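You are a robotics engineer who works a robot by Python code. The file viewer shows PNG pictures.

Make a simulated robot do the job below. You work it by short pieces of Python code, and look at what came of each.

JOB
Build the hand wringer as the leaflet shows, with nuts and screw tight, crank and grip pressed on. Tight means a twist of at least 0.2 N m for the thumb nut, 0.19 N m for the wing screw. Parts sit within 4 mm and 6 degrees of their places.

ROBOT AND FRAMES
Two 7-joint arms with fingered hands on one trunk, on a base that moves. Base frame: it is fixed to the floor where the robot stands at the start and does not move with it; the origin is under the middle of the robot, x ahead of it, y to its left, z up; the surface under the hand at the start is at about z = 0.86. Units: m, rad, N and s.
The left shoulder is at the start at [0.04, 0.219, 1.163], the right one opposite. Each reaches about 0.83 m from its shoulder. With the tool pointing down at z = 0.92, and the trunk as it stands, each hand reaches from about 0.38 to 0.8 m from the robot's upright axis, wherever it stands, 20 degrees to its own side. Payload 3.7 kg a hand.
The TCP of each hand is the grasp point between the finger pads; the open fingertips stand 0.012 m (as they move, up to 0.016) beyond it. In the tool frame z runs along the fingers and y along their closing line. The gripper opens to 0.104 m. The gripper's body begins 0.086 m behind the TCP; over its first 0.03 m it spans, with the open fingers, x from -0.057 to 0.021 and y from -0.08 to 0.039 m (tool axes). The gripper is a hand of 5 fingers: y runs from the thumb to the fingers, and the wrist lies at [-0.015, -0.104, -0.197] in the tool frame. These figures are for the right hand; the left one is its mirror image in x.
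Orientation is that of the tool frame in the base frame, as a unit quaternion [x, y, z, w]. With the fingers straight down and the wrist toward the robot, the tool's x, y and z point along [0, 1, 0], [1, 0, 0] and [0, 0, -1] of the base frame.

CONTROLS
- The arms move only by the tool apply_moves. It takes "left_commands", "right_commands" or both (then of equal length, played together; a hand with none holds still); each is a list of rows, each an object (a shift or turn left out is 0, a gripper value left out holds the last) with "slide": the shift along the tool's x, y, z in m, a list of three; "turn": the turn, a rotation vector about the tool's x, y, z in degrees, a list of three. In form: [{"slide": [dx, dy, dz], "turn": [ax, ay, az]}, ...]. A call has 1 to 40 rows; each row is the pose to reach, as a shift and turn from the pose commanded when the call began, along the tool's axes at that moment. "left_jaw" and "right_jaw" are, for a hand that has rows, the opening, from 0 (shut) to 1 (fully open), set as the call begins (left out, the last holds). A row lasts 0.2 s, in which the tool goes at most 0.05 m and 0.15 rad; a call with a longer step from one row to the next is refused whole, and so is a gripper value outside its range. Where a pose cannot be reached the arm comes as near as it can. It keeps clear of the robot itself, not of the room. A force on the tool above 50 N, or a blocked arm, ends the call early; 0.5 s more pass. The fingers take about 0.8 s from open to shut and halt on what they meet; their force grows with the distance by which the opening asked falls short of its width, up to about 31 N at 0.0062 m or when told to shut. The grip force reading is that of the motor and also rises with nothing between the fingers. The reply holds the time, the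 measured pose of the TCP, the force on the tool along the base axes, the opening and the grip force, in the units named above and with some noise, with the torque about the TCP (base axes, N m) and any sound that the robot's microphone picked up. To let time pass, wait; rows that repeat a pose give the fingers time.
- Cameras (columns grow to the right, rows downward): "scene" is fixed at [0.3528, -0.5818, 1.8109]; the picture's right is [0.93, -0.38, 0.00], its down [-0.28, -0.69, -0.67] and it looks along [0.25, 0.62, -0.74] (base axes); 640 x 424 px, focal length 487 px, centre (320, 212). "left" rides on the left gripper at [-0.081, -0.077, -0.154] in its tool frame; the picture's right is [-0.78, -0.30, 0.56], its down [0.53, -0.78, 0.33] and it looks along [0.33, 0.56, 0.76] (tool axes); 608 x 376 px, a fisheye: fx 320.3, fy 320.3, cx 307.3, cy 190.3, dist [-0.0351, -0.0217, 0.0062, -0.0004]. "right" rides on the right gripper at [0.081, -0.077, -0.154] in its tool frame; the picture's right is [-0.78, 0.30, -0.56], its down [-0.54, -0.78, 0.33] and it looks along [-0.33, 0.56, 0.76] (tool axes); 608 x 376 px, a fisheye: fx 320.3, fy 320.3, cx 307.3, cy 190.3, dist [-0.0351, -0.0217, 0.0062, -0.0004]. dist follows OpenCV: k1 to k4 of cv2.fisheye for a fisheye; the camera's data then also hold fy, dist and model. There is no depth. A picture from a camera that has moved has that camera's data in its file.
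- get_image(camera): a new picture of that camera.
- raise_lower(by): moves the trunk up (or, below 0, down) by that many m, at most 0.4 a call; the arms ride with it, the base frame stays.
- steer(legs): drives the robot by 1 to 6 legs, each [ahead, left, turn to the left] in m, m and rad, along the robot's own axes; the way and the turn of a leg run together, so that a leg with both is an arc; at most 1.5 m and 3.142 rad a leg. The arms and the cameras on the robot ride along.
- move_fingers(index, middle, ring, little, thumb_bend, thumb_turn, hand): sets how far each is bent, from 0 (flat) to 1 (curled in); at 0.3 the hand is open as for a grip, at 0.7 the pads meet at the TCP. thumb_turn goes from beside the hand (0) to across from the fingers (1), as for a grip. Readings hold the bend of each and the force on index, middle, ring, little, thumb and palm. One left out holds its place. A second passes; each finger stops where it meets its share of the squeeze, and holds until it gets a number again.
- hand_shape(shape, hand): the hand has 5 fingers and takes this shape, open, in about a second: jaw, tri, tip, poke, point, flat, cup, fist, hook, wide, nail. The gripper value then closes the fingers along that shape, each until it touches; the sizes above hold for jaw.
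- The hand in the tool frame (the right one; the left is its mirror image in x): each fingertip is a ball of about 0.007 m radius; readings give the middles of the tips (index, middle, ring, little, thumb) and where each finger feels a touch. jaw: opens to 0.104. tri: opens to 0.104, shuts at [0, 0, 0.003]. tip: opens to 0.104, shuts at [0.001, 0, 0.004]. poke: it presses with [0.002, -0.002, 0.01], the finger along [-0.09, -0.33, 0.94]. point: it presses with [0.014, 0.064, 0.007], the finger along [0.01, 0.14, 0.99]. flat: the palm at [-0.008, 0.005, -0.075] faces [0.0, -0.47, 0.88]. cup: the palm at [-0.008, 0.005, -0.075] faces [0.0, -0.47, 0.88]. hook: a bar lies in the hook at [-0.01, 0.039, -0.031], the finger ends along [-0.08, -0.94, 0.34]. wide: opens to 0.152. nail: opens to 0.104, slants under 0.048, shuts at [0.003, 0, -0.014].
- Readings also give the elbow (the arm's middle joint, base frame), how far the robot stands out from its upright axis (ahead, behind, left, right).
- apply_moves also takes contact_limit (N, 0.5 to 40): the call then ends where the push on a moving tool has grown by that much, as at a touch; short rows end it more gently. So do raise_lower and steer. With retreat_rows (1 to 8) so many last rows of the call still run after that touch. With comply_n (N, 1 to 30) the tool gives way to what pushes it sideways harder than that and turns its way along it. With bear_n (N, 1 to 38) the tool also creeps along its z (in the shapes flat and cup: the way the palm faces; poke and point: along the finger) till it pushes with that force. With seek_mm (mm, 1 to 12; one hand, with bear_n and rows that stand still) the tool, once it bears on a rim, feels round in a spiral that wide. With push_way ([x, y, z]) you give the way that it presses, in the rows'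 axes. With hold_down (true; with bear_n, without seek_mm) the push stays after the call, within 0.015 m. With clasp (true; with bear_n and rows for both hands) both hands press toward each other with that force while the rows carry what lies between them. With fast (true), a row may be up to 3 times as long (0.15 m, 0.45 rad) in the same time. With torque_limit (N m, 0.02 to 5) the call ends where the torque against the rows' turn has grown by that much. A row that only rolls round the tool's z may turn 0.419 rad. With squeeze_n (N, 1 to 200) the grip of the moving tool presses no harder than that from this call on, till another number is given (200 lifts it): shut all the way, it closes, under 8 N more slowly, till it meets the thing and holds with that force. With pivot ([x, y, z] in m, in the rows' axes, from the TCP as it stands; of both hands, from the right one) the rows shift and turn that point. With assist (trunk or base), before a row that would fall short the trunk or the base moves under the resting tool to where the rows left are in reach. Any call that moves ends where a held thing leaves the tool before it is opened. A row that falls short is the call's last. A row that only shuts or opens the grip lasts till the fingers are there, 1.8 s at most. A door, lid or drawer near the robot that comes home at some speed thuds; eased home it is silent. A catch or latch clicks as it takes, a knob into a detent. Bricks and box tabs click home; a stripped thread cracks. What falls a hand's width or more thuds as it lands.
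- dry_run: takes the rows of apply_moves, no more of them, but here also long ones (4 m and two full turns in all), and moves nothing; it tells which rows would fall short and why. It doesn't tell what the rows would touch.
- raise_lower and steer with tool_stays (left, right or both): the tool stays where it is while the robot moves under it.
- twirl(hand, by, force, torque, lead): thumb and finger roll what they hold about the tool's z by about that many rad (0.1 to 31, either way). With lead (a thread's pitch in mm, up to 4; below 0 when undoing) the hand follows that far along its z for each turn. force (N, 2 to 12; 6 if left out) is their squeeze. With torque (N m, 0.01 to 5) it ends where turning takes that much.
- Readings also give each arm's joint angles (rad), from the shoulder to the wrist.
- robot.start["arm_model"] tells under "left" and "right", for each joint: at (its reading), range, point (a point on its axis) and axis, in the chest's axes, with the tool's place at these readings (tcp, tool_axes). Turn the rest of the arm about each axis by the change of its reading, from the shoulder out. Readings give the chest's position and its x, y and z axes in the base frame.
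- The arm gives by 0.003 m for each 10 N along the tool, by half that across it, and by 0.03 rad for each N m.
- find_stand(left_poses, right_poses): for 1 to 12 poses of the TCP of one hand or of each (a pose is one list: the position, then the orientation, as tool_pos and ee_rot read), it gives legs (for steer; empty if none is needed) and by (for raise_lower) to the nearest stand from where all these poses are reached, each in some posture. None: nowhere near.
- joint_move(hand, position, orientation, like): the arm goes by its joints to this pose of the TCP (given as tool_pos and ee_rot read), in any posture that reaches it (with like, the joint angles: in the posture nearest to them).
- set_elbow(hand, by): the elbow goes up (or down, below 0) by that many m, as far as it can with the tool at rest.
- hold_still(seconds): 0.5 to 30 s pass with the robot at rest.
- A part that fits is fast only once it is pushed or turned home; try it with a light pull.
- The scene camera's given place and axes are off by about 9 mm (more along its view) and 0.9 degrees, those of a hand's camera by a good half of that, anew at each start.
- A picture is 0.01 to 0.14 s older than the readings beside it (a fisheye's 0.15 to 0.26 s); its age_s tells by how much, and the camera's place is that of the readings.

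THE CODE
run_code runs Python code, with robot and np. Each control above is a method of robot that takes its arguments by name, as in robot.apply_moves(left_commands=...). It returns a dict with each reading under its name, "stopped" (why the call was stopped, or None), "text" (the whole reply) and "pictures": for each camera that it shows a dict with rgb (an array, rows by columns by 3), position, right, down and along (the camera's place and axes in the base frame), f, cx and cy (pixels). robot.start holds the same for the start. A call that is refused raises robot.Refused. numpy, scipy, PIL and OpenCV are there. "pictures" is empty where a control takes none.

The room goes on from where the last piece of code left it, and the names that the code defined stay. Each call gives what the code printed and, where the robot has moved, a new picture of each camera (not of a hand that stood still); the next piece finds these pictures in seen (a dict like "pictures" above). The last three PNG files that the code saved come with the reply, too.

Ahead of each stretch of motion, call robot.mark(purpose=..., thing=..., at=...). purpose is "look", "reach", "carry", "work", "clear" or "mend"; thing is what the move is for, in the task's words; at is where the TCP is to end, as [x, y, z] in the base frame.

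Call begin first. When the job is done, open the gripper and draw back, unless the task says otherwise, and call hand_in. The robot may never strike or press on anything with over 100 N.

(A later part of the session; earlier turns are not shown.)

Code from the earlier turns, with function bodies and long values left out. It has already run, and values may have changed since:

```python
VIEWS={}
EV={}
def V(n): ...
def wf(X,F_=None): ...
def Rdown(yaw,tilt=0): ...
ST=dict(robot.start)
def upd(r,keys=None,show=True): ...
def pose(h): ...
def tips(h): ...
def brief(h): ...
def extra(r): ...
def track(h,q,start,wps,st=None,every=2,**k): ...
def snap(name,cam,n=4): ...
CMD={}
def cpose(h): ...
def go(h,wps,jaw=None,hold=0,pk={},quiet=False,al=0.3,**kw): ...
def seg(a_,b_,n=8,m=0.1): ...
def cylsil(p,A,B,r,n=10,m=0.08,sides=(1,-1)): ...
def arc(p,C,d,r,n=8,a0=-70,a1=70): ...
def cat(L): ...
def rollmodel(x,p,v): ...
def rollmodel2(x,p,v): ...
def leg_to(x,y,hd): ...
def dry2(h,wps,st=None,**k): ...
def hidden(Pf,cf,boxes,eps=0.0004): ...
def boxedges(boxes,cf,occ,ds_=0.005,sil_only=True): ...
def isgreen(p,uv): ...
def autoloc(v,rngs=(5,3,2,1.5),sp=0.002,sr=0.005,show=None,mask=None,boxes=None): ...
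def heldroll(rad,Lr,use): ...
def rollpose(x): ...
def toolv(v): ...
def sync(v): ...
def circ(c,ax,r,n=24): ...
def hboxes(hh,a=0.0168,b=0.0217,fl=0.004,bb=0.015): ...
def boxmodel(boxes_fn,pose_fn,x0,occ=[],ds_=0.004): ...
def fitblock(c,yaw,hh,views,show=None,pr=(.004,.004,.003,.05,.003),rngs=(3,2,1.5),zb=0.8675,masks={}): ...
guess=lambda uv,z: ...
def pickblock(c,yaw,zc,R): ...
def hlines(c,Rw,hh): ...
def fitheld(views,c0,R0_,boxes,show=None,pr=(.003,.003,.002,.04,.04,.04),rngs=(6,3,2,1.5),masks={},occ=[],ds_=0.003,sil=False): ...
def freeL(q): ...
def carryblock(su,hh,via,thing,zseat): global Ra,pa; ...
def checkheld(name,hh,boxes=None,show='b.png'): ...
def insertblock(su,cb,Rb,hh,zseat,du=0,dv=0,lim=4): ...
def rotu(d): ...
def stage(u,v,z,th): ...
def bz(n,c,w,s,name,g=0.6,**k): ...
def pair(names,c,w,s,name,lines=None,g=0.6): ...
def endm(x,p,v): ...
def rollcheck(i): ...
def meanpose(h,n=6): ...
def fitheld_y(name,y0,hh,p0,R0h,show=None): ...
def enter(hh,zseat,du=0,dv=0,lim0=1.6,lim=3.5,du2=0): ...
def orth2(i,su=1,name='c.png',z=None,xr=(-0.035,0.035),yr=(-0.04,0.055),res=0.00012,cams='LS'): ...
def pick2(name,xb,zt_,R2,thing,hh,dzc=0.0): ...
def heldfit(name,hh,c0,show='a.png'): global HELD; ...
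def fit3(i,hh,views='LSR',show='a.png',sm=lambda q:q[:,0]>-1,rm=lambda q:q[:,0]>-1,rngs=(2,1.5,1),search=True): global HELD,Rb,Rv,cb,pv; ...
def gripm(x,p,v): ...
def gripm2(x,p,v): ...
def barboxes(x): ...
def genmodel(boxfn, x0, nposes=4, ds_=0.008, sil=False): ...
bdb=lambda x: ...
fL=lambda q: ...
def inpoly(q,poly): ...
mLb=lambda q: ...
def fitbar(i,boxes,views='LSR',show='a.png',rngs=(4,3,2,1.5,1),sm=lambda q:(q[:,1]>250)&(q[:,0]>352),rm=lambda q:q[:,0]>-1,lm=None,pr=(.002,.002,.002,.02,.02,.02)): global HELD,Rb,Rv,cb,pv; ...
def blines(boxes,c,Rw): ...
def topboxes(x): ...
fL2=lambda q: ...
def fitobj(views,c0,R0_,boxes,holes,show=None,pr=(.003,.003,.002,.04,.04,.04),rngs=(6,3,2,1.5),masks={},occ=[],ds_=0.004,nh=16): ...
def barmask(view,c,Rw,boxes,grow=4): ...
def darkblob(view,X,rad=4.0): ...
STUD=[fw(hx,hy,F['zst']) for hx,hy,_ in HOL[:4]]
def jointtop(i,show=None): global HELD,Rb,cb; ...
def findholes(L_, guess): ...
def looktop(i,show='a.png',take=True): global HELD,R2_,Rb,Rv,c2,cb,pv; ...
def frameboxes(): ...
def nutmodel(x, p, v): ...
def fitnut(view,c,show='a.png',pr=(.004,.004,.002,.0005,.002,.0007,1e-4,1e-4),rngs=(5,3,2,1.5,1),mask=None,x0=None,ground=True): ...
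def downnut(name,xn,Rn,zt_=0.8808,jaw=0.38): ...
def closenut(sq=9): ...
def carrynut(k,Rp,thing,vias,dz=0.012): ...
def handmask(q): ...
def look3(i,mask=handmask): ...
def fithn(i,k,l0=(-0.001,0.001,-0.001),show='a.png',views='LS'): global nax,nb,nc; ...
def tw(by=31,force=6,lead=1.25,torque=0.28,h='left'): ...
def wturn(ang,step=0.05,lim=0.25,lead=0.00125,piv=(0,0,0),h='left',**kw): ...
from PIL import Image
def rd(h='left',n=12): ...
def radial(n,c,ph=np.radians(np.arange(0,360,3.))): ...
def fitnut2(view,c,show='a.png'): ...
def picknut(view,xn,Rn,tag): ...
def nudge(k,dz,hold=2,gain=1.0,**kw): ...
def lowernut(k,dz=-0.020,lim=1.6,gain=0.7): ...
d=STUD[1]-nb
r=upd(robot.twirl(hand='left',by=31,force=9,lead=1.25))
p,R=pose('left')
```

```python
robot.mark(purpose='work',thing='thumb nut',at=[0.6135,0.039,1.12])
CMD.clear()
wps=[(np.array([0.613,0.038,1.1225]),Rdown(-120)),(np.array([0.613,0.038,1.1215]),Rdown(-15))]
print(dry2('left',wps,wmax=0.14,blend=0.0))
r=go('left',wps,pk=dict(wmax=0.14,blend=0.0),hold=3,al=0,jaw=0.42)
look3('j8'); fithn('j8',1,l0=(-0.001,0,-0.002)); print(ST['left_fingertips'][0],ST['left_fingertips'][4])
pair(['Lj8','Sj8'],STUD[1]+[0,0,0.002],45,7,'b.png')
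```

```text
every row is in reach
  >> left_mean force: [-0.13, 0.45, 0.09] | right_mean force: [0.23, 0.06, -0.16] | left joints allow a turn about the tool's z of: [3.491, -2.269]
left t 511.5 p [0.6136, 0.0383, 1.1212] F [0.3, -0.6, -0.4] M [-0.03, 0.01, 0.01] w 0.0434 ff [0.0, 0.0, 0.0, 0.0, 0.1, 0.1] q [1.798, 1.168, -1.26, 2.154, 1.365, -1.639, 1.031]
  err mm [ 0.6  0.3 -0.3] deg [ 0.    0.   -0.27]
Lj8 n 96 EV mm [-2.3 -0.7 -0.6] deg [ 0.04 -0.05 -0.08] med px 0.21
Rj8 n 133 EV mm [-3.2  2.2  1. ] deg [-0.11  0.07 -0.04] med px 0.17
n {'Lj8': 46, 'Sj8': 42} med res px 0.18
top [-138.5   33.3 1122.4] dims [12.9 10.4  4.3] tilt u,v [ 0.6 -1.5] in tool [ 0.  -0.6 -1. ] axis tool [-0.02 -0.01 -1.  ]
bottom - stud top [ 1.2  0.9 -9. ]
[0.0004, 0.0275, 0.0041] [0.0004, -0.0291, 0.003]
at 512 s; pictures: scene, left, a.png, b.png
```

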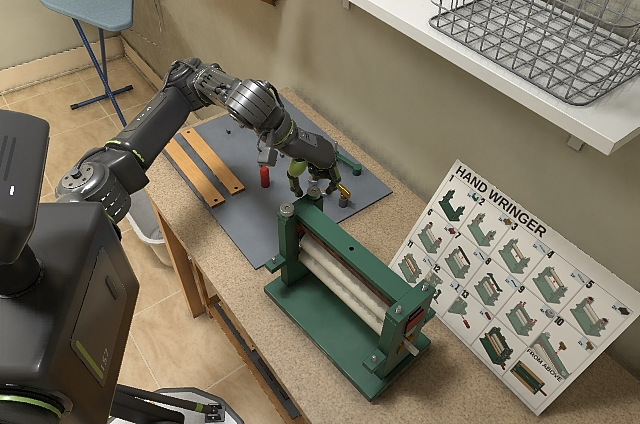

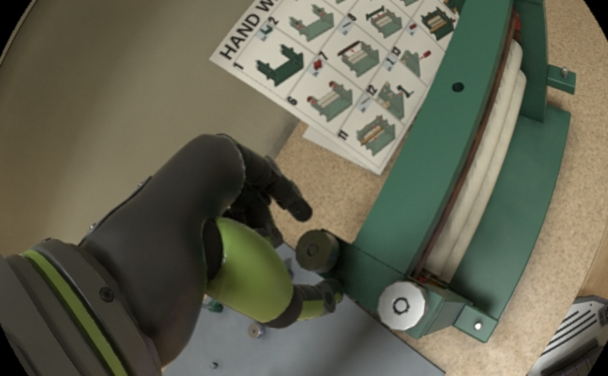

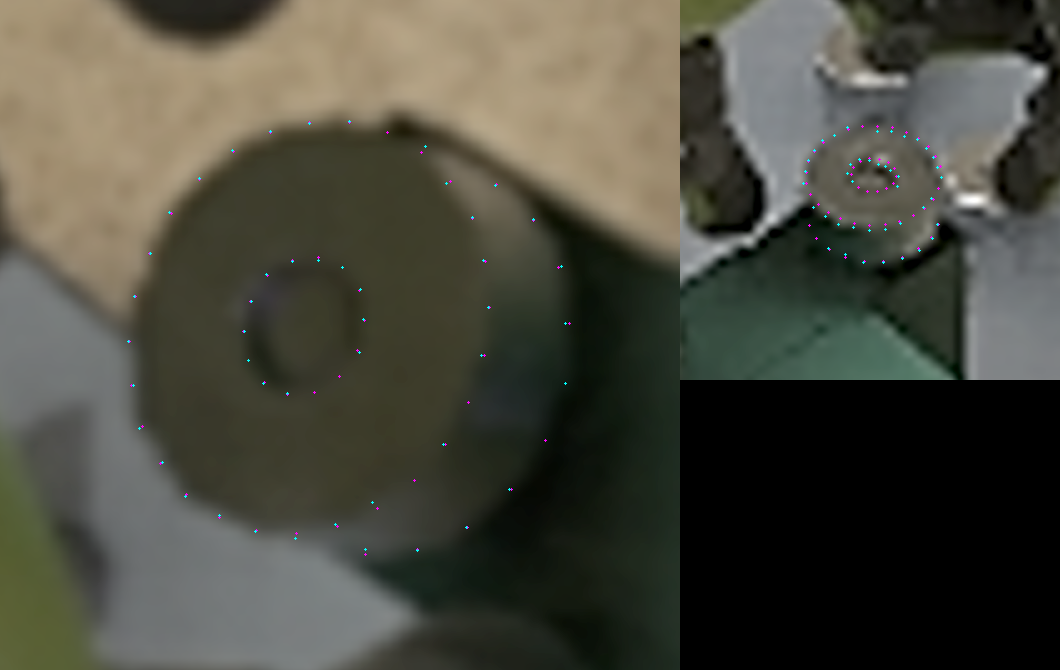

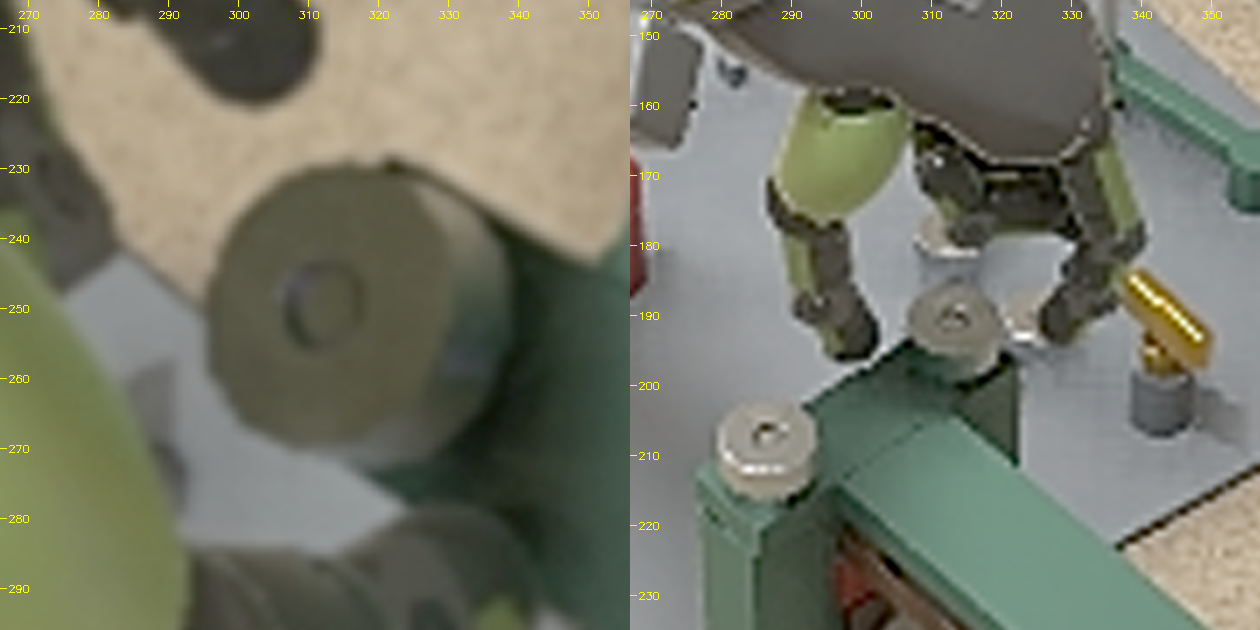

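```python
def firm(d=(0,0,0),sq=26):
    p,R=cpose('left')
    r=go('left',[(p+R@np.array(d),R)],jaw=0.0,hold=4,al=0,squeeze_n=sq)
    print('F tool',np.round(R.T@np.array(ST['left_mean force']),1)); return r
firm((0,0,0.001))
r=wturn(1.6,step=0.07,lim=0.26)
```

```text
>> left_mean force: [-0.34, 0.15, -0.03] | left_touch: [[-0.0013, 0.0123, 0.0036], -, -, -, [0.0002, -0.0152, 0.003]] | right_mean force: [-0.03, -0.08, -0.06] | left joints allow a turn about the tool's z of: [3.491, -2.269]
left t 513.0 p [0.6125, 0.0386, 1.1219] F [-1.3, -0.3, 0.2] M [0.04, 0.0, 0.04] w 0.0233 ff [6.9, 0.0, 0.1, 0.0, 7.5, 0.0] q [1.794, 1.169, -1.26, 2.157, 1.363, -1.635, 1.033]
  err mm [-0.5  0.6  1.4] deg [ 0.    0.   -0.27]
F tool [ 0.1 -0.4  0. ]
STOPPED: stopped in row 10 (left hand): the torque grew by the amount asked; the commanded pose is now the measured one
  >> left_touch: [[-0.0011, 0.0112, 0.0027], -, -, -, [0.0026, -0.0127, 0.001]] | left joints allow a turn about the tool's z of: [2.967, -2.967] | stopped in row 10 (left hand): the torque grew by the amount asked; the commanded pose is now the measured one
left t 516.5 p [0.6073, 0.0339, 1.1196] F [-9.1, -4.7, -0.7] M [-0.06, 0.01, 0.19] w 0.0203 ff [22.1, 0.0, 0.0, 0.0, 25.8, 0.1] q [1.782, 1.262, -1.267, 2.035, 1.665, -1.374, 0.326]
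turned 0.589 Mz tool -0.19
at 517 s; pictures: scene, left
```

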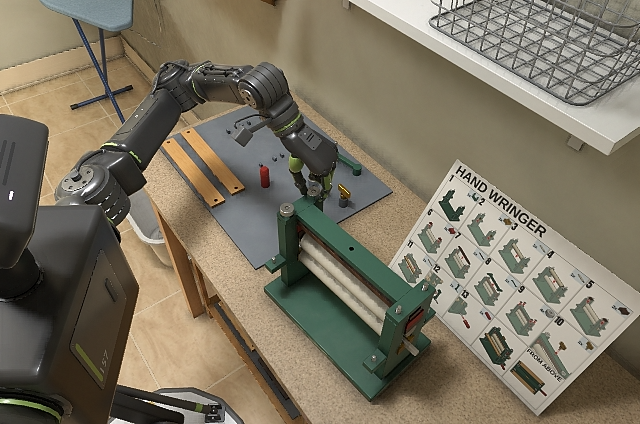

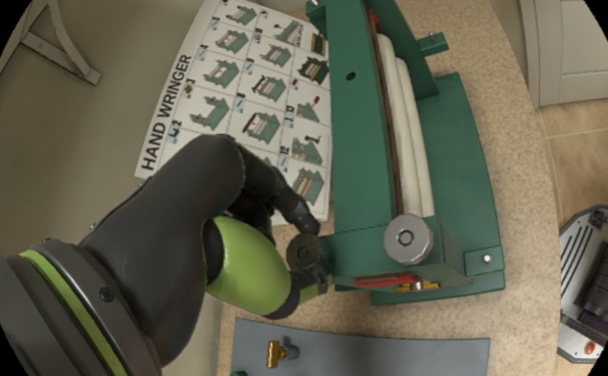

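```python
robot.mark(purpose='mend',thing='thumb nut',at=[0.613,0.0385,1.12])
CMD.clear(); p,R=pose('left')
r=go('left',[(p+[0.0005,0.0004,0],R)],jaw=0.34,hold=2,al=0)
CMD.clear()
r=go('left',[(np.array([0.6128,0.0385,1.1205]),Rdown(-30))],pk=dict(vmax=0.004,wmax=0.12),hold=3,al=0)
look3('j9'); fithn('j9',1,l0=(-0.001,0,-0.002)); print(ST['left_fingertips'][0],ST['left_fingertips'][4])
```

```text
>> left_mean force: [0.25, 0.13, -0.01] | right_mean force: [0.0, -0.11, -0.08] | left joints allow a turn about the tool's z of: [2.967, -2.967]
left t 519.0 p [0.6128, 0.0384, 1.1198] F [-0.3, 0.5, -0.6] M [-0.01, 0.01, -0.04] w 0.0392 ff [0.0, 0.0, 0.1, 0.0, 0.0, 0.0] q [1.78, 1.26, -1.264, 2.025, 1.662, -1.377, 0.312]
  err mm [5.  4.1 0.2] deg [ 0.19 -0.17 -0.  ]
  >> left_mean force: [0.21, -0.17, 0.1] | right_mean force: [0.17, 0.12, 0.6] | left joints allow a turn about the tool's z of: [3.316, -2.618]
left t 520.7 p [0.6118, 0.0384, 1.1211] F [-0.1, 0.8, 0.0] M [-0.01, 0.03, 0.03] w 0.0392 ff [0.1, 0.0, 0.1, 0.1, 0.0, 0.1] q [1.812, 1.227, -1.274, 2.112, 1.482, -1.491, 0.726]
  err mm [-1.  -0.1  0.6] deg [-0.04 -0.16 -0.25]
Lj9 n 108 EV mm [-1.6  0.8 -3.2] deg [-0.33 -0.2  -0.08] med px 0.27
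Rj9 n 135 EV mm [-2.9  0.7  1.5] deg [-0.08  0.06 -0.07] med px 0.19
n {'Lj9': 40, 'Sj9': 39} med res px 0.15
top [-139.7   34.1 1120.6] dims [13.1  9.8  4.4] tilt u,v [ 0.4 -0.9] in tool [ 0.5  0.1 -1.3] axis tool [-0.02  0.   -1.  ]
bottom - stud top [  0.    1.6 -10.3]
[0.0001, 0.0256, 0.0038] [0.0011, -0.0261, 0.0032]
at 521 s; pictures: scene, left, a.png
```

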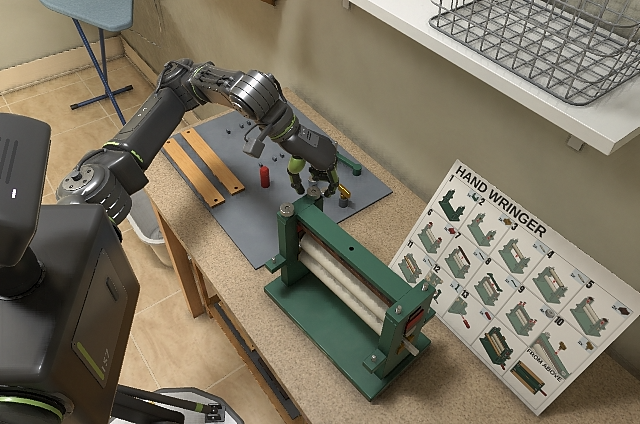

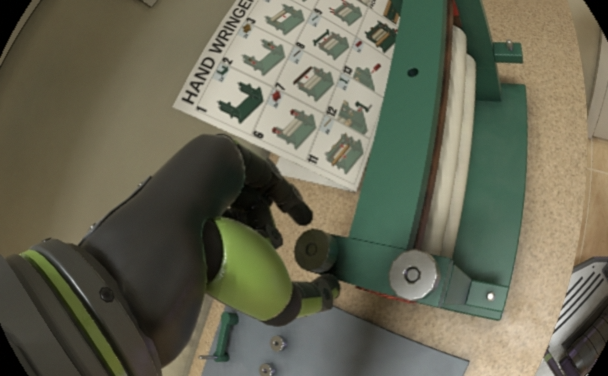

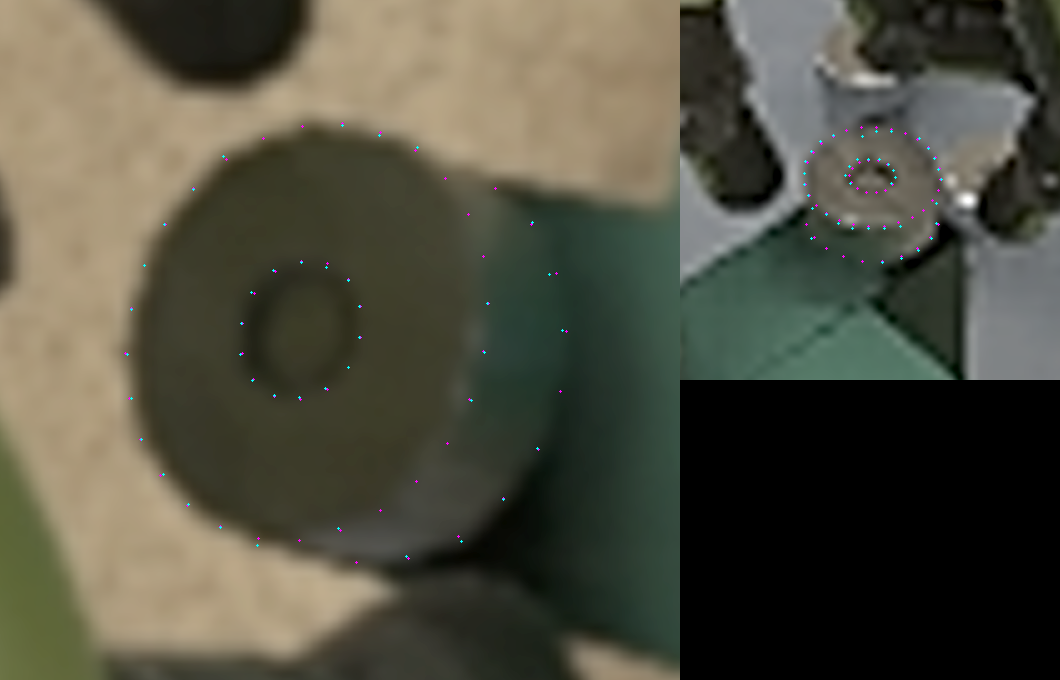

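```python
def firm(d=(0,0,0),sq=26,h='left'):
    p,R=cpose(h)
    r=go(h,[(p+R@np.array(d),R)],jaw=0.0,hold=8,al=0,squeeze_n=sq)
    for _ in range(3):
        ff=ST[h+'_finger forces']
        if max(ff[0],ff[4])>0.88*sq: break
        r=upd(robot.hold_still(seconds=0.5)); brief(h)
    print('F tool',np.round(R.T@np.array(ST[h+'_mean force']),1),ST[h+'_touch']); return r
robot.mark(purpose='work',thing='thumb nut',at=[0.613,0.0385,1.12])
firm((0.0012,0.0005,0.0005))
if np.linalg.norm(ST['left_contact_force'][:2])<4:
    r=wturn(1.2,step=0.045,lim=0.26)
```

```text
>> left_mean force: [-0.65, 0.29, 0.2] | left_touch: [[-0.0005, 0.012, 0.0031], -, -, -, [-0.0002, -0.0136, 0.0025]] | right_mean force: [0.05, 0.07, 0.03] | left joints allow a turn about the tool's z of: [3.316, -2.618]
left t 522.9 p [0.6126, 0.0384, 1.1209] F [-1.2, 1.2, -0.2] M [-0.02, -0.01, -0.01] w 0.0195 ff [23.2, 0.0, 0.0, 0.0, 24.3, 0.0] q [1.81, 1.229, -1.274, 2.11, 1.48, -1.487, 0.723]
  err mm [-1.2 -0.9  0.9] deg [-0.1  -0.06 -0.25]
F tool [-0.1 -0.7 -0.2] [[-0.0005, 0.012, 0.0031], None, None, None, [-0.0002, -0.0136, 0.0025]]
STOPPED: stopped in row 10 (left hand): the torque grew by the amount asked; the commanded pose is now the measured one
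  >> left_touch: [[-0.0007, 0.0124, 0.0046], -, -, -, [-0.0038, -0.0141, 0.0034]] | left joints allow a turn about the tool's z of: [2.793, -2.967] | stopped in row 10 (left hand): the torque grew by the amount asked; the commanded pose is now the measured one
left t 526.0 p [0.6143, 0.0393, 1.1195] F [0.0, 1.9, -0.5] M [-0.02, -0.01, 0.26] w 0.0189 ff [25.9, 0.1, 0.0, 0.0, 27.2, 0.0] q [1.74, 1.262, -1.223, 1.997, 1.696, -1.377, 0.225]
turned 0.389 Mz tool -0.26
at 526 s; pictures: scene, left
```

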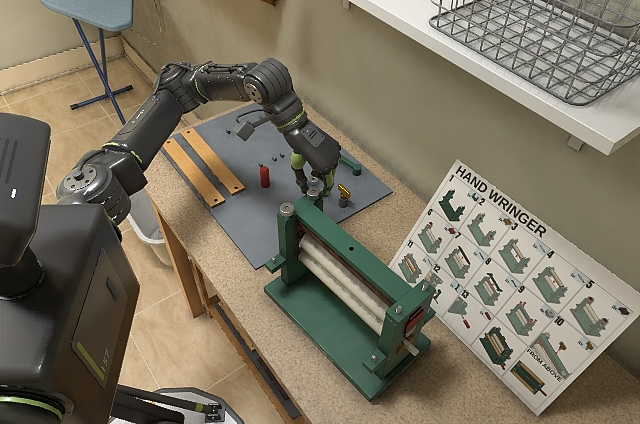

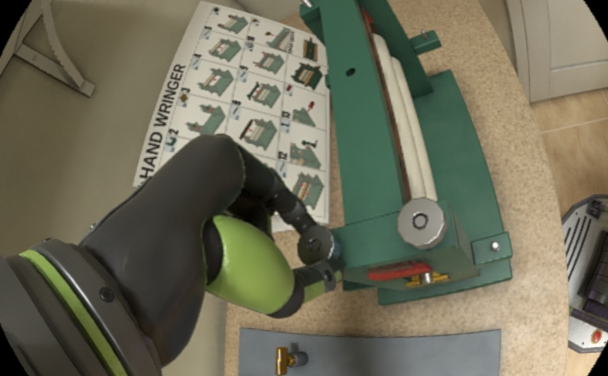

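```python
r=wturn(0.2,step=0.03,lim=0.05)
def tonext(xy,Rn,vias,thing='thumb nut'):
    CMD.clear(); p,R=pose('left')
    robot.mark(purpose='clear',thing=thing,at=[float(p[0]),float(p[1]),1.16])
    r=go('left',[(p+[0,0,0.002],R)],jaw=0.38,hold=1,al=0,squeeze_n=9,quiet=True)
    xa=np.array([xy[0],xy[1],0.926])
    wps=[(p+[0,0.002,0.04],R)]+[(np.array(w),Rv_) for w,Rv_ in vias]+[(xa+[0,0,0.05],Rn),(xa,Rn)]
    d=dry2('left',wps,blend=0.03,vmax=0.04); print(d)
    if 'every' not in d: return False
    robot.mark(purpose='reach',thing=thing,at=[float(xy[0]),float(xy[1]),0.881])
    go('left',wps,pk=dict(blend=0.03,vmax=0.04),hold=2); return True
if -pose('left')[1][:,2]@np.array(ST['left_moment'])>0.24:
    if tonext([0.7226,0.2962],Rdown(-30),[((0.67,0.2,1.10),Rdown(-40))]):
        snap('Lk1','left'); EV.pop('Lk1',None); xB=fitnut2('Lk1',[0.7226,0.296])
```

```text
STOPPED: stopped in row 4 (left hand): the torque grew by the amount asked; the commanded pose is now the measured one
  >> left_touch: [[-0.0034, 0.01, 0.003], -, -, -, [0.0048, -0.0059, -0.001]] | left joints allow a turn about the tool's z of: [2.793, -3.142] | stopped in row 4 (left hand): the torque grew by the amount asked; the commanded pose is now the measured one
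left t 527.3 p [0.6175, 0.0395, 1.1199] F [15.2, -8.3, -0.2] M [-0.16, -0.01, 0.07] w 0.0181 ff [19.4, 0.0, 0.0, 0.1, 5.8, 0.1] q [1.726, 1.26, -1.213, 1.965, 1.731, -1.368, 0.131]
turned 0.065 Mz tool -0.072
at 527 s; pictures: scene, left
```

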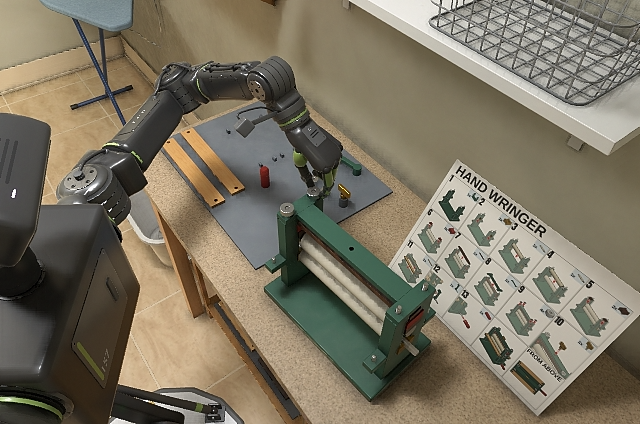

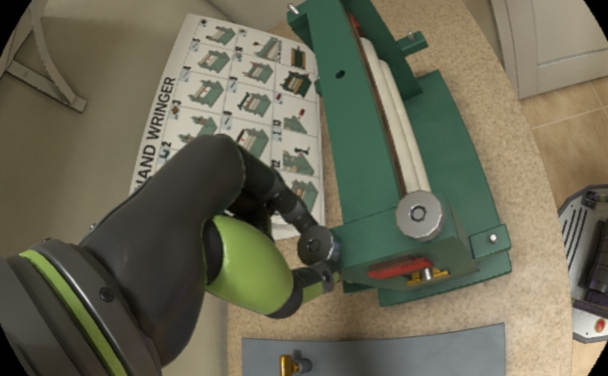

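```python
print(ST['left_fingertips'])
robot.mark(purpose='clear',thing='thumb nut',at=[0.613,0.039,1.122])
CMD.clear(); p,R=pose('left')
r=go('left',[(p+[0,0,0.001],R)],jaw=0.42,hold=2,al=0,squeeze_n=9)
look3('k0'); fithn('k0',1,l0=toolv('Lk0')[1].T@(STUD[1]-toolv('Lk0')[0]))
VIEWS['Sk0b']=VIEWS['Sk0']; EV['Sk0b']=EV['Si1b'].copy(); autoloc('Sk0b')
a=V('Si1')['rgb'].astype(float); b=V('Sk0')['rgb'].astype(float)
d=np.abs(a-b).mean(2); Image.fromarray(np.clip(d*4,0,255).astype(np.uint8)).resize((1280,848)).save('b.png')
```

```text
[[-0.0023, 0.0139, 0.0032], [0.0087, -0.0018, -0.058], [0.0253, -0.0033, -0.0644], [0.0371, -0.0054, -0.0695], [0.0116, -0.0065, -0.0022]]
  >> left_mean force: [2.7, -1.47, 2.95] | right_mean force: [0.04, -0.23, 0.17] | left joints allow a turn about the tool's z of: [2.793, -3.142]
left t 528.5 p [0.6159, 0.0394, 1.1204] F [-0.3, -0.4, 0.2] M [-0.01, 0.0, 0.01] w 0.0475 ff [0.1, 0.1, 0.0, 0.1, 0.0, 0.1] q [1.726, 1.258, -1.211, 1.965, 1.745, -1.377, 0.122]
  err mm [-1.6 -0.1 -0.5] deg [ 0.2   0.54 -0.94]
Lk0 n 150 EV mm [ 0.2  0.8 -2.1] deg [-0.06 -0.14 -0.14] med px 0.24
Rk0 n 137 EV mm [-0.7  2.1  4.5] deg [-0.29  0.3   0.01] med px 0.16
n {'Lk0': 41, 'Sk0': 44} med res px 0.22
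top [-139.6   34.  1120.4] dims [13.2  9.4  4.5] tilt u,v [-0.8 -1.9] in tool [-4.2  1.8 -1.2] axis tool [-0.03 -0.02 -1.  ]
bottom - stud top [  0.4   1.7 -10. ]
Sk0b n 171 EV mm [ 1.4 -0.6 -2.2] deg [0.07 0.03 0.04] med px 0.16
at 529 s; pictures: scene, left, a.png, b.png
```

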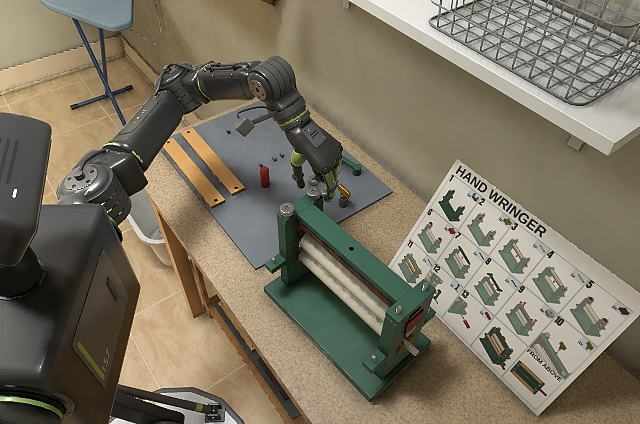

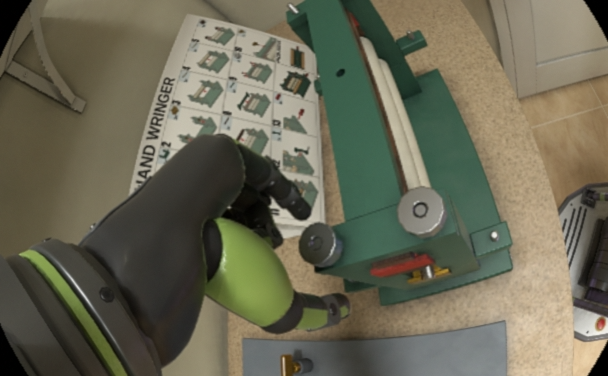

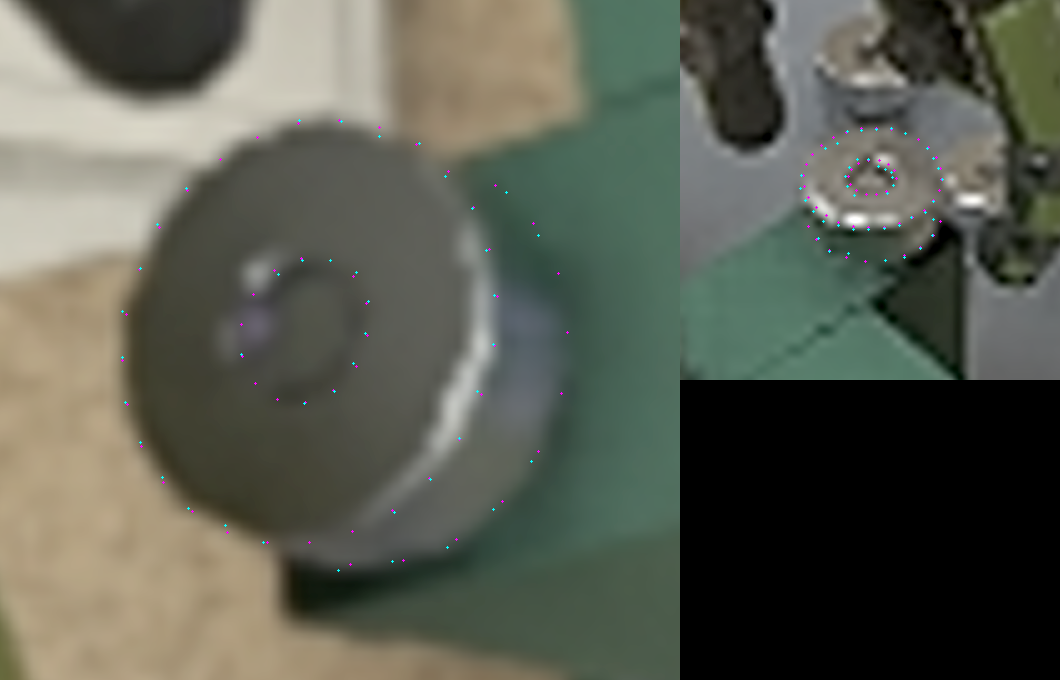

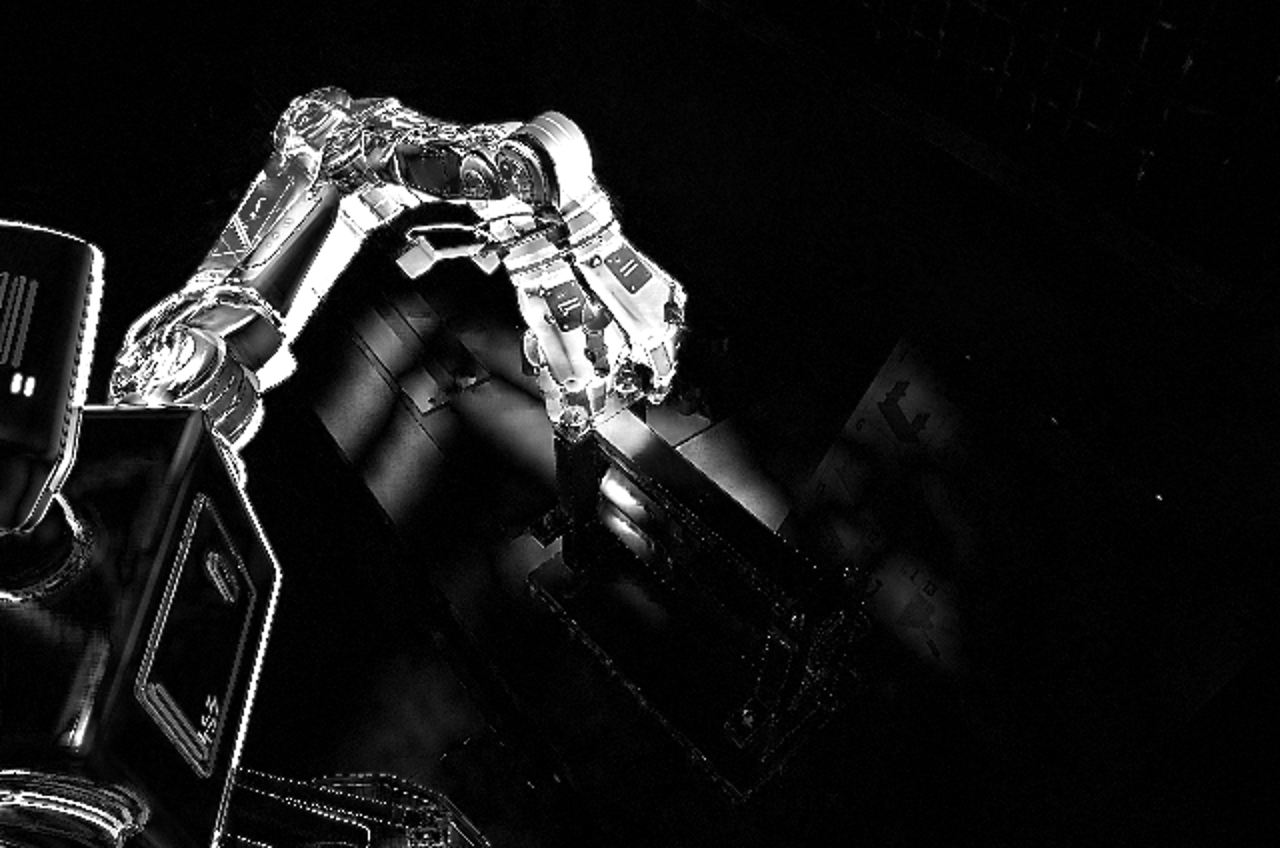

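```python
def tonext(xy,Rn,vias,thing='thumb nut',opened=False,zh=0.926):
    CMD.clear(); p,R=pose('left')
    if not opened:
        robot.mark(purpose='clear',thing=thing,at=[float(p[0]),float(p[1]),1.16])
        r=go('left',[(p+[0,0,0.002],R)],jaw=0.38,hold=1,al=0,squeeze_n=9,quiet=True)
    xa=np.array([xy[0],xy[1],zh])
    wps=[(p+[0,0.002,0.04],R)]+[(np.array(w),Rv_) for w,Rv_ in vias]+[(xa+[0,0,0.05],Rn),(xa,Rn)]
    d=dry2('left',wps,blend=0.03,vmax=0.04); print(d)
    if 'every' not in d: return False
    robot.mark(purpose='reach',thing=thing,at=[float(xy[0]),float(xy[1]),0.881])
    go('left',wps,pk=dict(blend=0.03,vmax=0.04),hold=2,jaw=0.38); return True
if tonext([0.7226,0.2962],Rdown(-30),[((0.67,0.2,1.10),Rdown(-40))],opened=True):
    snap('Lk1','left'); EV.pop('Lk1',None); xB=fitnut2('Lk1',[0.7226,0.296])
```

```text
every row is in reach
  >> left_mean force: [-0.33, -0.3, -0.19] | right_mean force: [0.16, 0.18, 0.09] | left joints allow a turn about the tool's z of: [1.571, -3.491]
left t 532.4 p [0.721, 0.2958, 0.9258] F [0.5, 0.3, -0.9] M [0.01, 0.0, -0.02] w 0.0366 ff [0.0, 0.0, 0.0, 0.1, 0.1, 0.0] q [1.297, 1.602, -1.436, 1.525, 1.787, -0.808, -0.332]
  err mm [-1.6 -0.4 -0.2] deg [-0.1  -0.06  0.26]
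n {'Lk1': 39} med res px 0.22
[721.8 294.2 882.   13.6   0.    3.7] [-0.  0.]
in tool [-0.6  1.3 43.1]
at 532 s; pictures: scene, left, a.png
```

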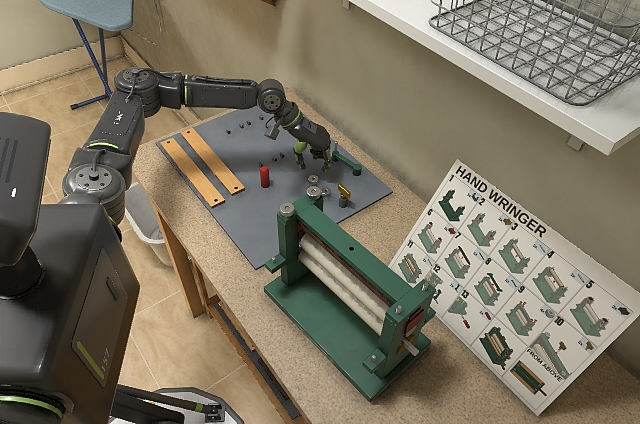

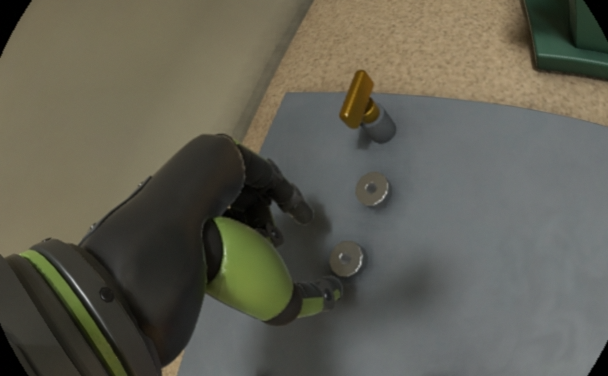

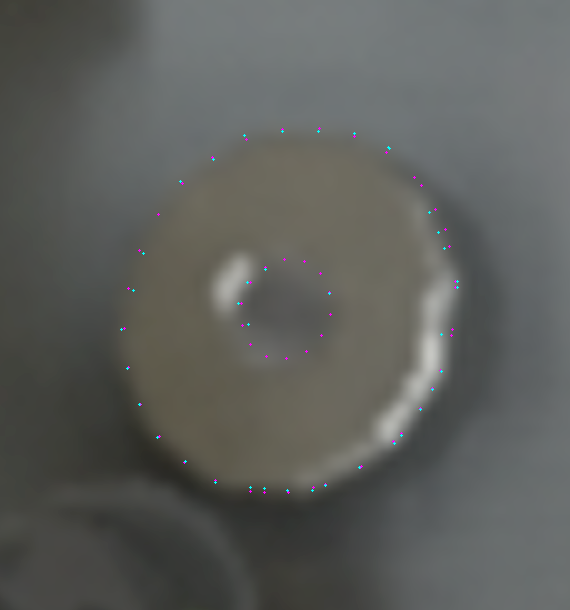

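```python
l=picknut('Lk1',xB,Rdown(-30),'Lk2'); print(ST['left_fingertips'],ST['left_elbow'])
```

```text
>> left_mean force: [0.1, 0.03, 0.64] | right_mean force: [0.01, -0.05, -0.08] | left joints allow a turn about the tool's z of: [1.396, -3.491]
left t 534.3 p [0.7228, 0.2952, 0.8829] F [-0.5, 0.7, 0.1] M [0.01, -0.02, 0.01] w 0.0366 ff [0.1, 0.0, 0.0, 0.0, 0.0, 0.0] q [1.222, 1.567, -1.491, 1.491, 1.824, -0.682, -0.375]
  err mm [-1.3  0.5  0.2] deg [-0.31  0.09  0.41]
n {'Lk2': 34} med res px 0.24
[723.  296.2 882.   13.6  13.4   2.6] [-0.  0.]
in tool [ 1.8 -0.5  1.4]
[[-0.0006, 0.0259, 0.0039], [0.009, -0.004, -0.0465], [0.0253, -0.0071, -0.055], [0.0359, -0.0081, -0.0608], [0.0, -0.0279, 0.003]] [0.3617, 0.418, 1.1584]
at 534 s; pictures: scene, left, a.png
```

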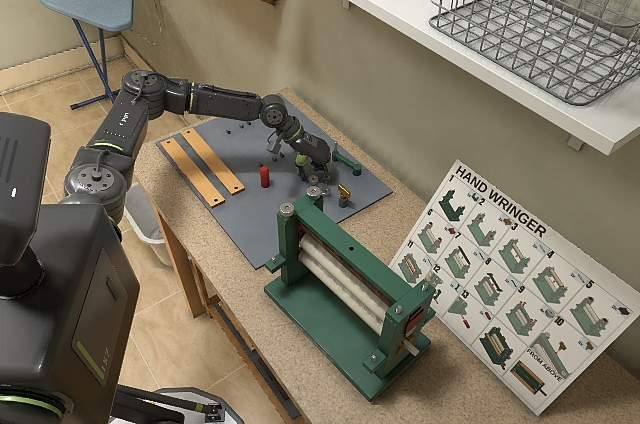

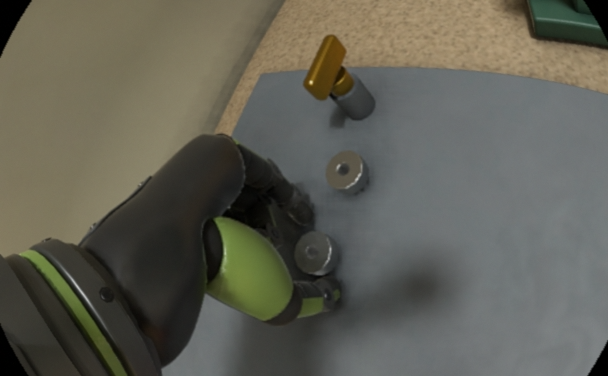

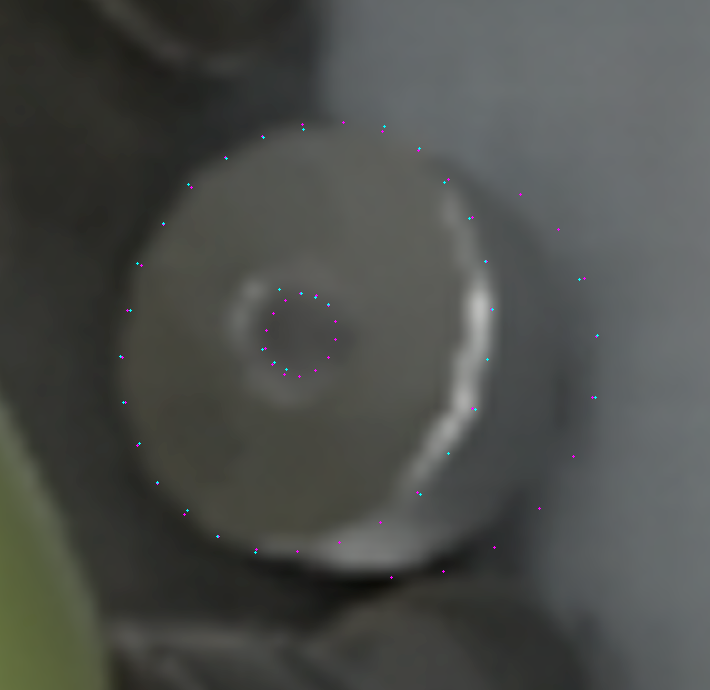

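```python
p,R=cpose('left'); q0=np.array(ST['left_joint angles'])
for k in (3,2):
  for yaw in (-40,):
    tgt=STUD[k]+[0,0,0.0245]
    wps=[(p+[0,0,0.05],R),(np.array([0.69,0.19,1.09]),Rdown(-30)),(np.array([0.665,0.08,1.175]),Rdown(-32)),(tgt+[0,0,0.025],Rdown(yaw)),(tgt,Rdown(yaw))]
    print(k,yaw,dry2('left',wps+[(tgt-[0,0,0.026],Rdown(yaw)),(tgt-[0,0,0.026],Rdown(yaw-70))],blend=0.03,vmax=0.04))
    track('left',q0,(p,R),wps+[(tgt-[0,0,0.026],Rdown(yaw)),(tgt-[0,0,0.026],Rdown(yaw-70))],every=4,blend=0.03,vmax=0.04)
```

```text
3 -40 every row is in reach
0 0.0 1.0 [ 1.26  1.57 -1.46  1.48  1.81 -0.76 -0.37] el [0.36 0.42 1.16] p [0.724 0.295 0.906]
4 0.0 0.79 [ 1.47  1.55 -1.24  1.72  1.6  -1.15  0.  ] el [0.36 0.42 1.17] p [0.701 0.224 1.039]
8 0.0 0.49 [ 1.7   1.29 -1.12  1.81  1.53 -1.51  0.33] el [0.43 0.37 1.19] p [0.674 0.117 1.146]
12 0.0 0.44 [ 1.78  0.89 -1.17  1.7   1.43 -1.57  0.54] el [0.5  0.28 1.22] p [ 0.678 -0.027  1.173]
16 0.0 0.52 [ 1.8   0.46 -1.25  1.35  1.33 -1.49  0.56] el [0.54 0.14 1.24] p [ 0.696 -0.182  1.171]
20 0.0 0.66 [ 1.7   0.38 -1.25  1.25  1.36 -1.35  0.34] el [0.54 0.12 1.21] p [ 0.702 -0.226  1.121]
24 0.0 0.61 [ 1.65  0.32 -1.13  1.01  1.61 -1.4  -0.34] el [0.54 0.1  1.2 ] p [ 0.702 -0.226  1.12 ]
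28 0.0 0.37 [ 1.7   0.12 -1.06  0.53  1.76 -1.64 -1.02] el [0.53 0.04 1.22] p [ 0.702 -0.226  1.12 ]
29 0.0 0.34 [ 1.72  0.09 -1.06  0.45  1.76 -1.67 -1.09] el [0.52 0.03 1.22] p [ 0.702 -0.226  1.12 ]
2 -40 every row is in reach
0 0.0 1.0 [ 1.26  1.57 -1.46  1.48  1.81 -0.76 -0.37] el [0.36 0.42 1.16] p [0.724 0.295 0.906]
4 0.0 0.79 [ 1.47  1.55 -1.23  1.73  1.6  -1.16  0.01] el [0.36 0.41 1.17] p [0.701 0.222 1.041]
8 0.0 0.48 [ 1.71  1.28 -1.11  1.81  1.53 -1.53  0.34] el [0.43 0.37 1.19] p [0.672 0.113 1.15 ]
12 0.0 0.42 [ 1.79  0.89 -1.16  1.77  1.44 -1.59  0.62] el [0.5  0.28 1.22] p [ 0.656 -0.036  1.173]
16 0.0 0.47 [ 1.82  0.46 -1.25  1.53  1.33 -1.54  0.74] el [0.54 0.14 1.24] p [ 0.644 -0.194  1.171]
20 0.0 0.62 [ 1.71  0.37 -1.27  1.46  1.32 -1.39  0.58] el [0.54 0.11 1.21] p [ 0.64  -0.247  1.121]
24 0.0 0.64 [ 1.64  0.35 -1.16  1.29  1.57 -1.36 -0.09] el [0.54 0.11 1.19] p [ 0.64  -0.247  1.12 ]
28 0.0 0.46 [ 1.63  0.23 -1.07  0.98  1.78 -1.55 -0.71] el [0.54 0.07 1.19] p [ 0.64  -0.247  1.12 ]
29 0.0 0.43 [ 1.63  0.22 -1.07  0.95  1.79 -1.57 -0.76] el [0.54 0.07 1.19] p [ 0.64  -0.247  1.12 ]
at 534 s; pictures: scene
```

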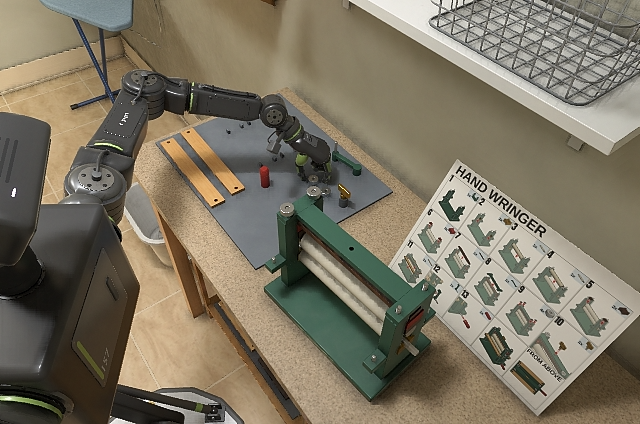

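```python
robot.mark(purpose='reach',thing='thumb nut',at=[0.723,0.296,0.882])
r=upd(robot.set_elbow(hand='left',by=0.08)); extra(r); brief('left'); print(ST['left_elbow']); CMD.clear()
snap('Lk3','left'); EV.pop('Lk3',None); x=fitnut2('Lk3',xB)
p,R=cpose('left'); q0=np.array(ST['left_joint angles'])
k=3;yaw=-40;tgt=STUD[k]+[0,0,0.0245]
wps=[(p+[0,0,0.05],R),(np.array([0.69,0.19,1.09]),Rdown(-30)),(np.array([0.665,0.08,1.175]),Rdown(-32)),(tgt+[0,0,0.025],Rdown(yaw)),(tgt,Rdown(yaw))]
track('left',q0,(p,R),wps+[(tgt-[0,0,0.026],Rdown(yaw)),(tgt-[0,0,0.026],Rdown(yaw-70))],every=4,blend=0.03,vmax=0.04)
```

```text
>> left hand out of reach, approached as far as the arm can: row 1
left t 534.8 p [0.7229, 0.2949, 0.8832] F [0.7, -0.2, -0.2] M [-0.02, 0.01, 0.02] w 0.0366 ff [0.0, 0.0, 0.0, 0.0, 0.0, 0.0] q [1.222, 1.567, -1.491, 1.491, 1.824, -0.684, -0.375]
[0.3617, 0.418, 1.1584]
n {'Lk3': 36} med res px 0.22
[723.  295.7 882.1  13.5  13.4   4.9] [-0. -0.]
in tool [ 1.6 -0.5  1.7]
0 0.0 1.0 [ 1.26  1.57 -1.46  1.49  1.81 -0.76 -0.36] el [0.36 0.42 1.16] p [0.723 0.295 0.907]
4 0.0 0.79 [ 1.47  1.56 -1.24  1.72  1.6  -1.16  0.01] el [0.36 0.42 1.17] p [0.701 0.224 1.039]
8 0.0 0.49 [ 1.7   1.29 -1.11  1.81  1.53 -1.52  0.33] el [0.43 0.37 1.19] p [0.673 0.117 1.146]
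12 0.0 0.44 [ 1.78  0.89 -1.16  1.7   1.43 -1.57  0.54] el [0.5  0.28 1.22] p [ 0.678 -0.027  1.173]
16 0.0 0.52 [ 1.8   0.46 -1.24  1.35  1.33 -1.49  0.56] el [0.54 0.14 1.24] p [ 0.696 -0.182  1.171]
20 0.0 0.66 [ 1.7   0.38 -1.25  1.25  1.35 -1.35  0.34] el [0.54 0.12 1.21] p [ 0.702 -0.226  1.121]
24 0.0 0.61 [ 1.65  0.32 -1.13  1.01  1.61 -1.4  -0.34] el [0.54 0.1  1.2 ] p [ 0.702 -0.226  1.12 ]
28 0.0 0.37 [ 1.7   0.12 -1.06  0.53  1.76 -1.64 -1.02] el [0.53 0.04 1.22] p [ 0.702 -0.226  1.12 ]
29 0.0 0.34 [ 1.72  0.09 -1.06  0.45  1.76 -1.67 -1.09] el [0.52 0.03 1.22] p [ 0.702 -0.226  1.12 ]
at 535 s; pictures: scene, a.png
```

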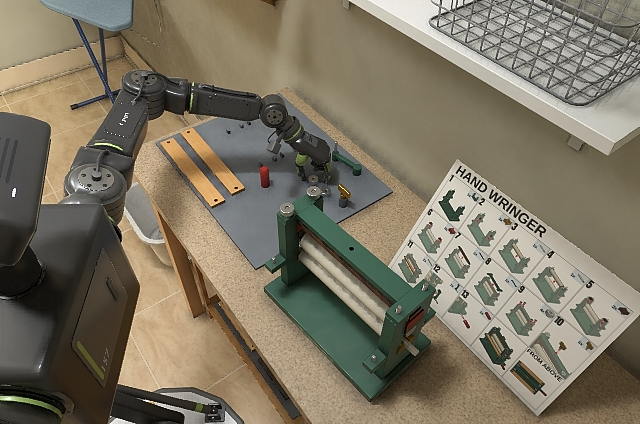

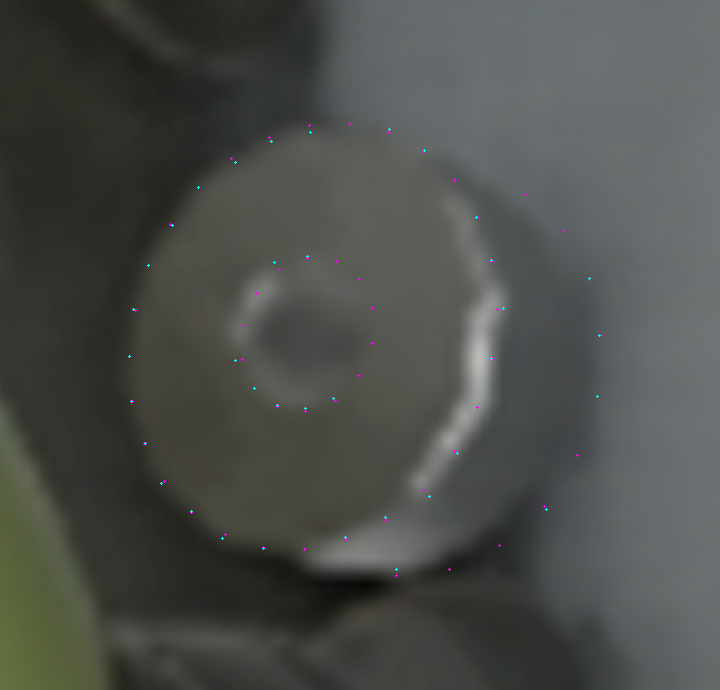

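```python
p,R=cpose('left')
r=go('left',[(p+[0,0,-0.001],R)],jaw=0.0,hold=3,squeeze_n=9,al=0); print(ST['left_fingertips'])
ok=ST['left_finger forces'][0]>3 and 0.017<ST['left_width']<0.032
if ok:
    p,R=cpose('left'); k=3; yaw=-40; tgt=STUD[k]+[0,0,0.036]
    wps=[(p+[0,0,0.05],R),(np.array([0.69,0.19,1.10]),Rdown(-30)),(np.array([0.675,0.08,1.185]),Rdown(-32)),(tgt+[0,0.01,0.025],Rdown(yaw)),(tgt,Rdown(yaw))]
    d=dry2('left',wps,blend=0.03,vmax=0.04); print(d)
    if 'every' in d:
        robot.mark(purpose='carry',thing='thumb nut',at=[float(t) for t in STUD[k]+[0,0,0.003]])
        r=go('left',wps,pk=dict(blend=0.03,vmax=0.04),hold=2); print(ST['left_elbow'],ST['chest position'])
        look3('k4'); fithn('k4',3,l0=(-0.001,-0.001,-0.0015))
        pair(['Lk4','Sk4','Rk4'],STUD[3]+[0,0,0.015],45,6,'b.png')
```

```text
>> left_mean force: [0.03, 0.01, -0.3] | left_touch: [[-0.0002, 0.0117, 0.004], -, -, -, [-0.0002, -0.0139, 0.0025]] | right_mean force: [0.23, 0.02, 0.06] | left joints allow a turn about the tool's z of: [1.396, -3.491]
left t 536.8 p [0.722, 0.294, 0.882] F [0.7, 0.1, -0.9] M [0.0, -0.01, 0.01] w 0.0203 ff [9.3, 0.1, 0.0, 0.1, 9.2, 0.0] q [1.22, 1.567, -1.492, 1.494, 1.822, -0.679, -0.374]
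  err mm [-0.9 -0.9 -0.2] deg [ 0. -0. -0.]
[[-0.0004, 0.0165, 0.0035], [0.0076, -0.0029, -0.0566], [0.0261, -0.006, -0.0648], [0.036, -0.0065, -0.0692], [0.0, -0.02, 0.0031]]
every row is in reach
  >> left_mean force: [-0.09, 0.11, -0.42] | left_touch: [[0.0005, 0.0125, 0.0039], -, -, -, [0.0001, -0.0133, 0.0027]] | right_mean force: [-0.02, -0.07, 0.15] | left joints allow a turn about the tool's z of: [1.222, -1.571]
left t 542.0 p [0.6989, -0.2277, 1.1547] F [-0.5, -0.6, 0.6] M [-0.02, -0.02, -0.01] w 0.0203 ff [9.1, 0.1, 0.0, 0.0, 9.1, 0.1] q [1.761, 0.342, -1.232, 1.26, 1.265, -1.464, 0.555]
  err mm [-2.7 -1.5 -2.3] deg [ 0.36  0.04 -0.1 ]
[0.5426, 0.1068, 1.2308] [0.118, -0.0665, 1.1645]
Lk4 n 61 EV mm [-4.  -2.  -1.9] deg [ 0.   -0.32  0.02] med px 0.21
Rk4 n 137 EV mm [-1.8  0.4  2.6] deg [-0.1   0.2  -0.03] med px 0.18
n {'Lk4': 23, 'Sk4': 26} med res px 0.32
top [ 138.6   27.4 1153. ] dims [13.5 12.9  0.6] tilt u,v [  2.4 -23.8] in tool [ 0.1 -1.3  0.3] axis tool [-0.37 -0.18 -0.91]
bottom - stud top [-1.7  0.2 20.3]
at 542 s; pictures: scene, left, a.png, b.png
```

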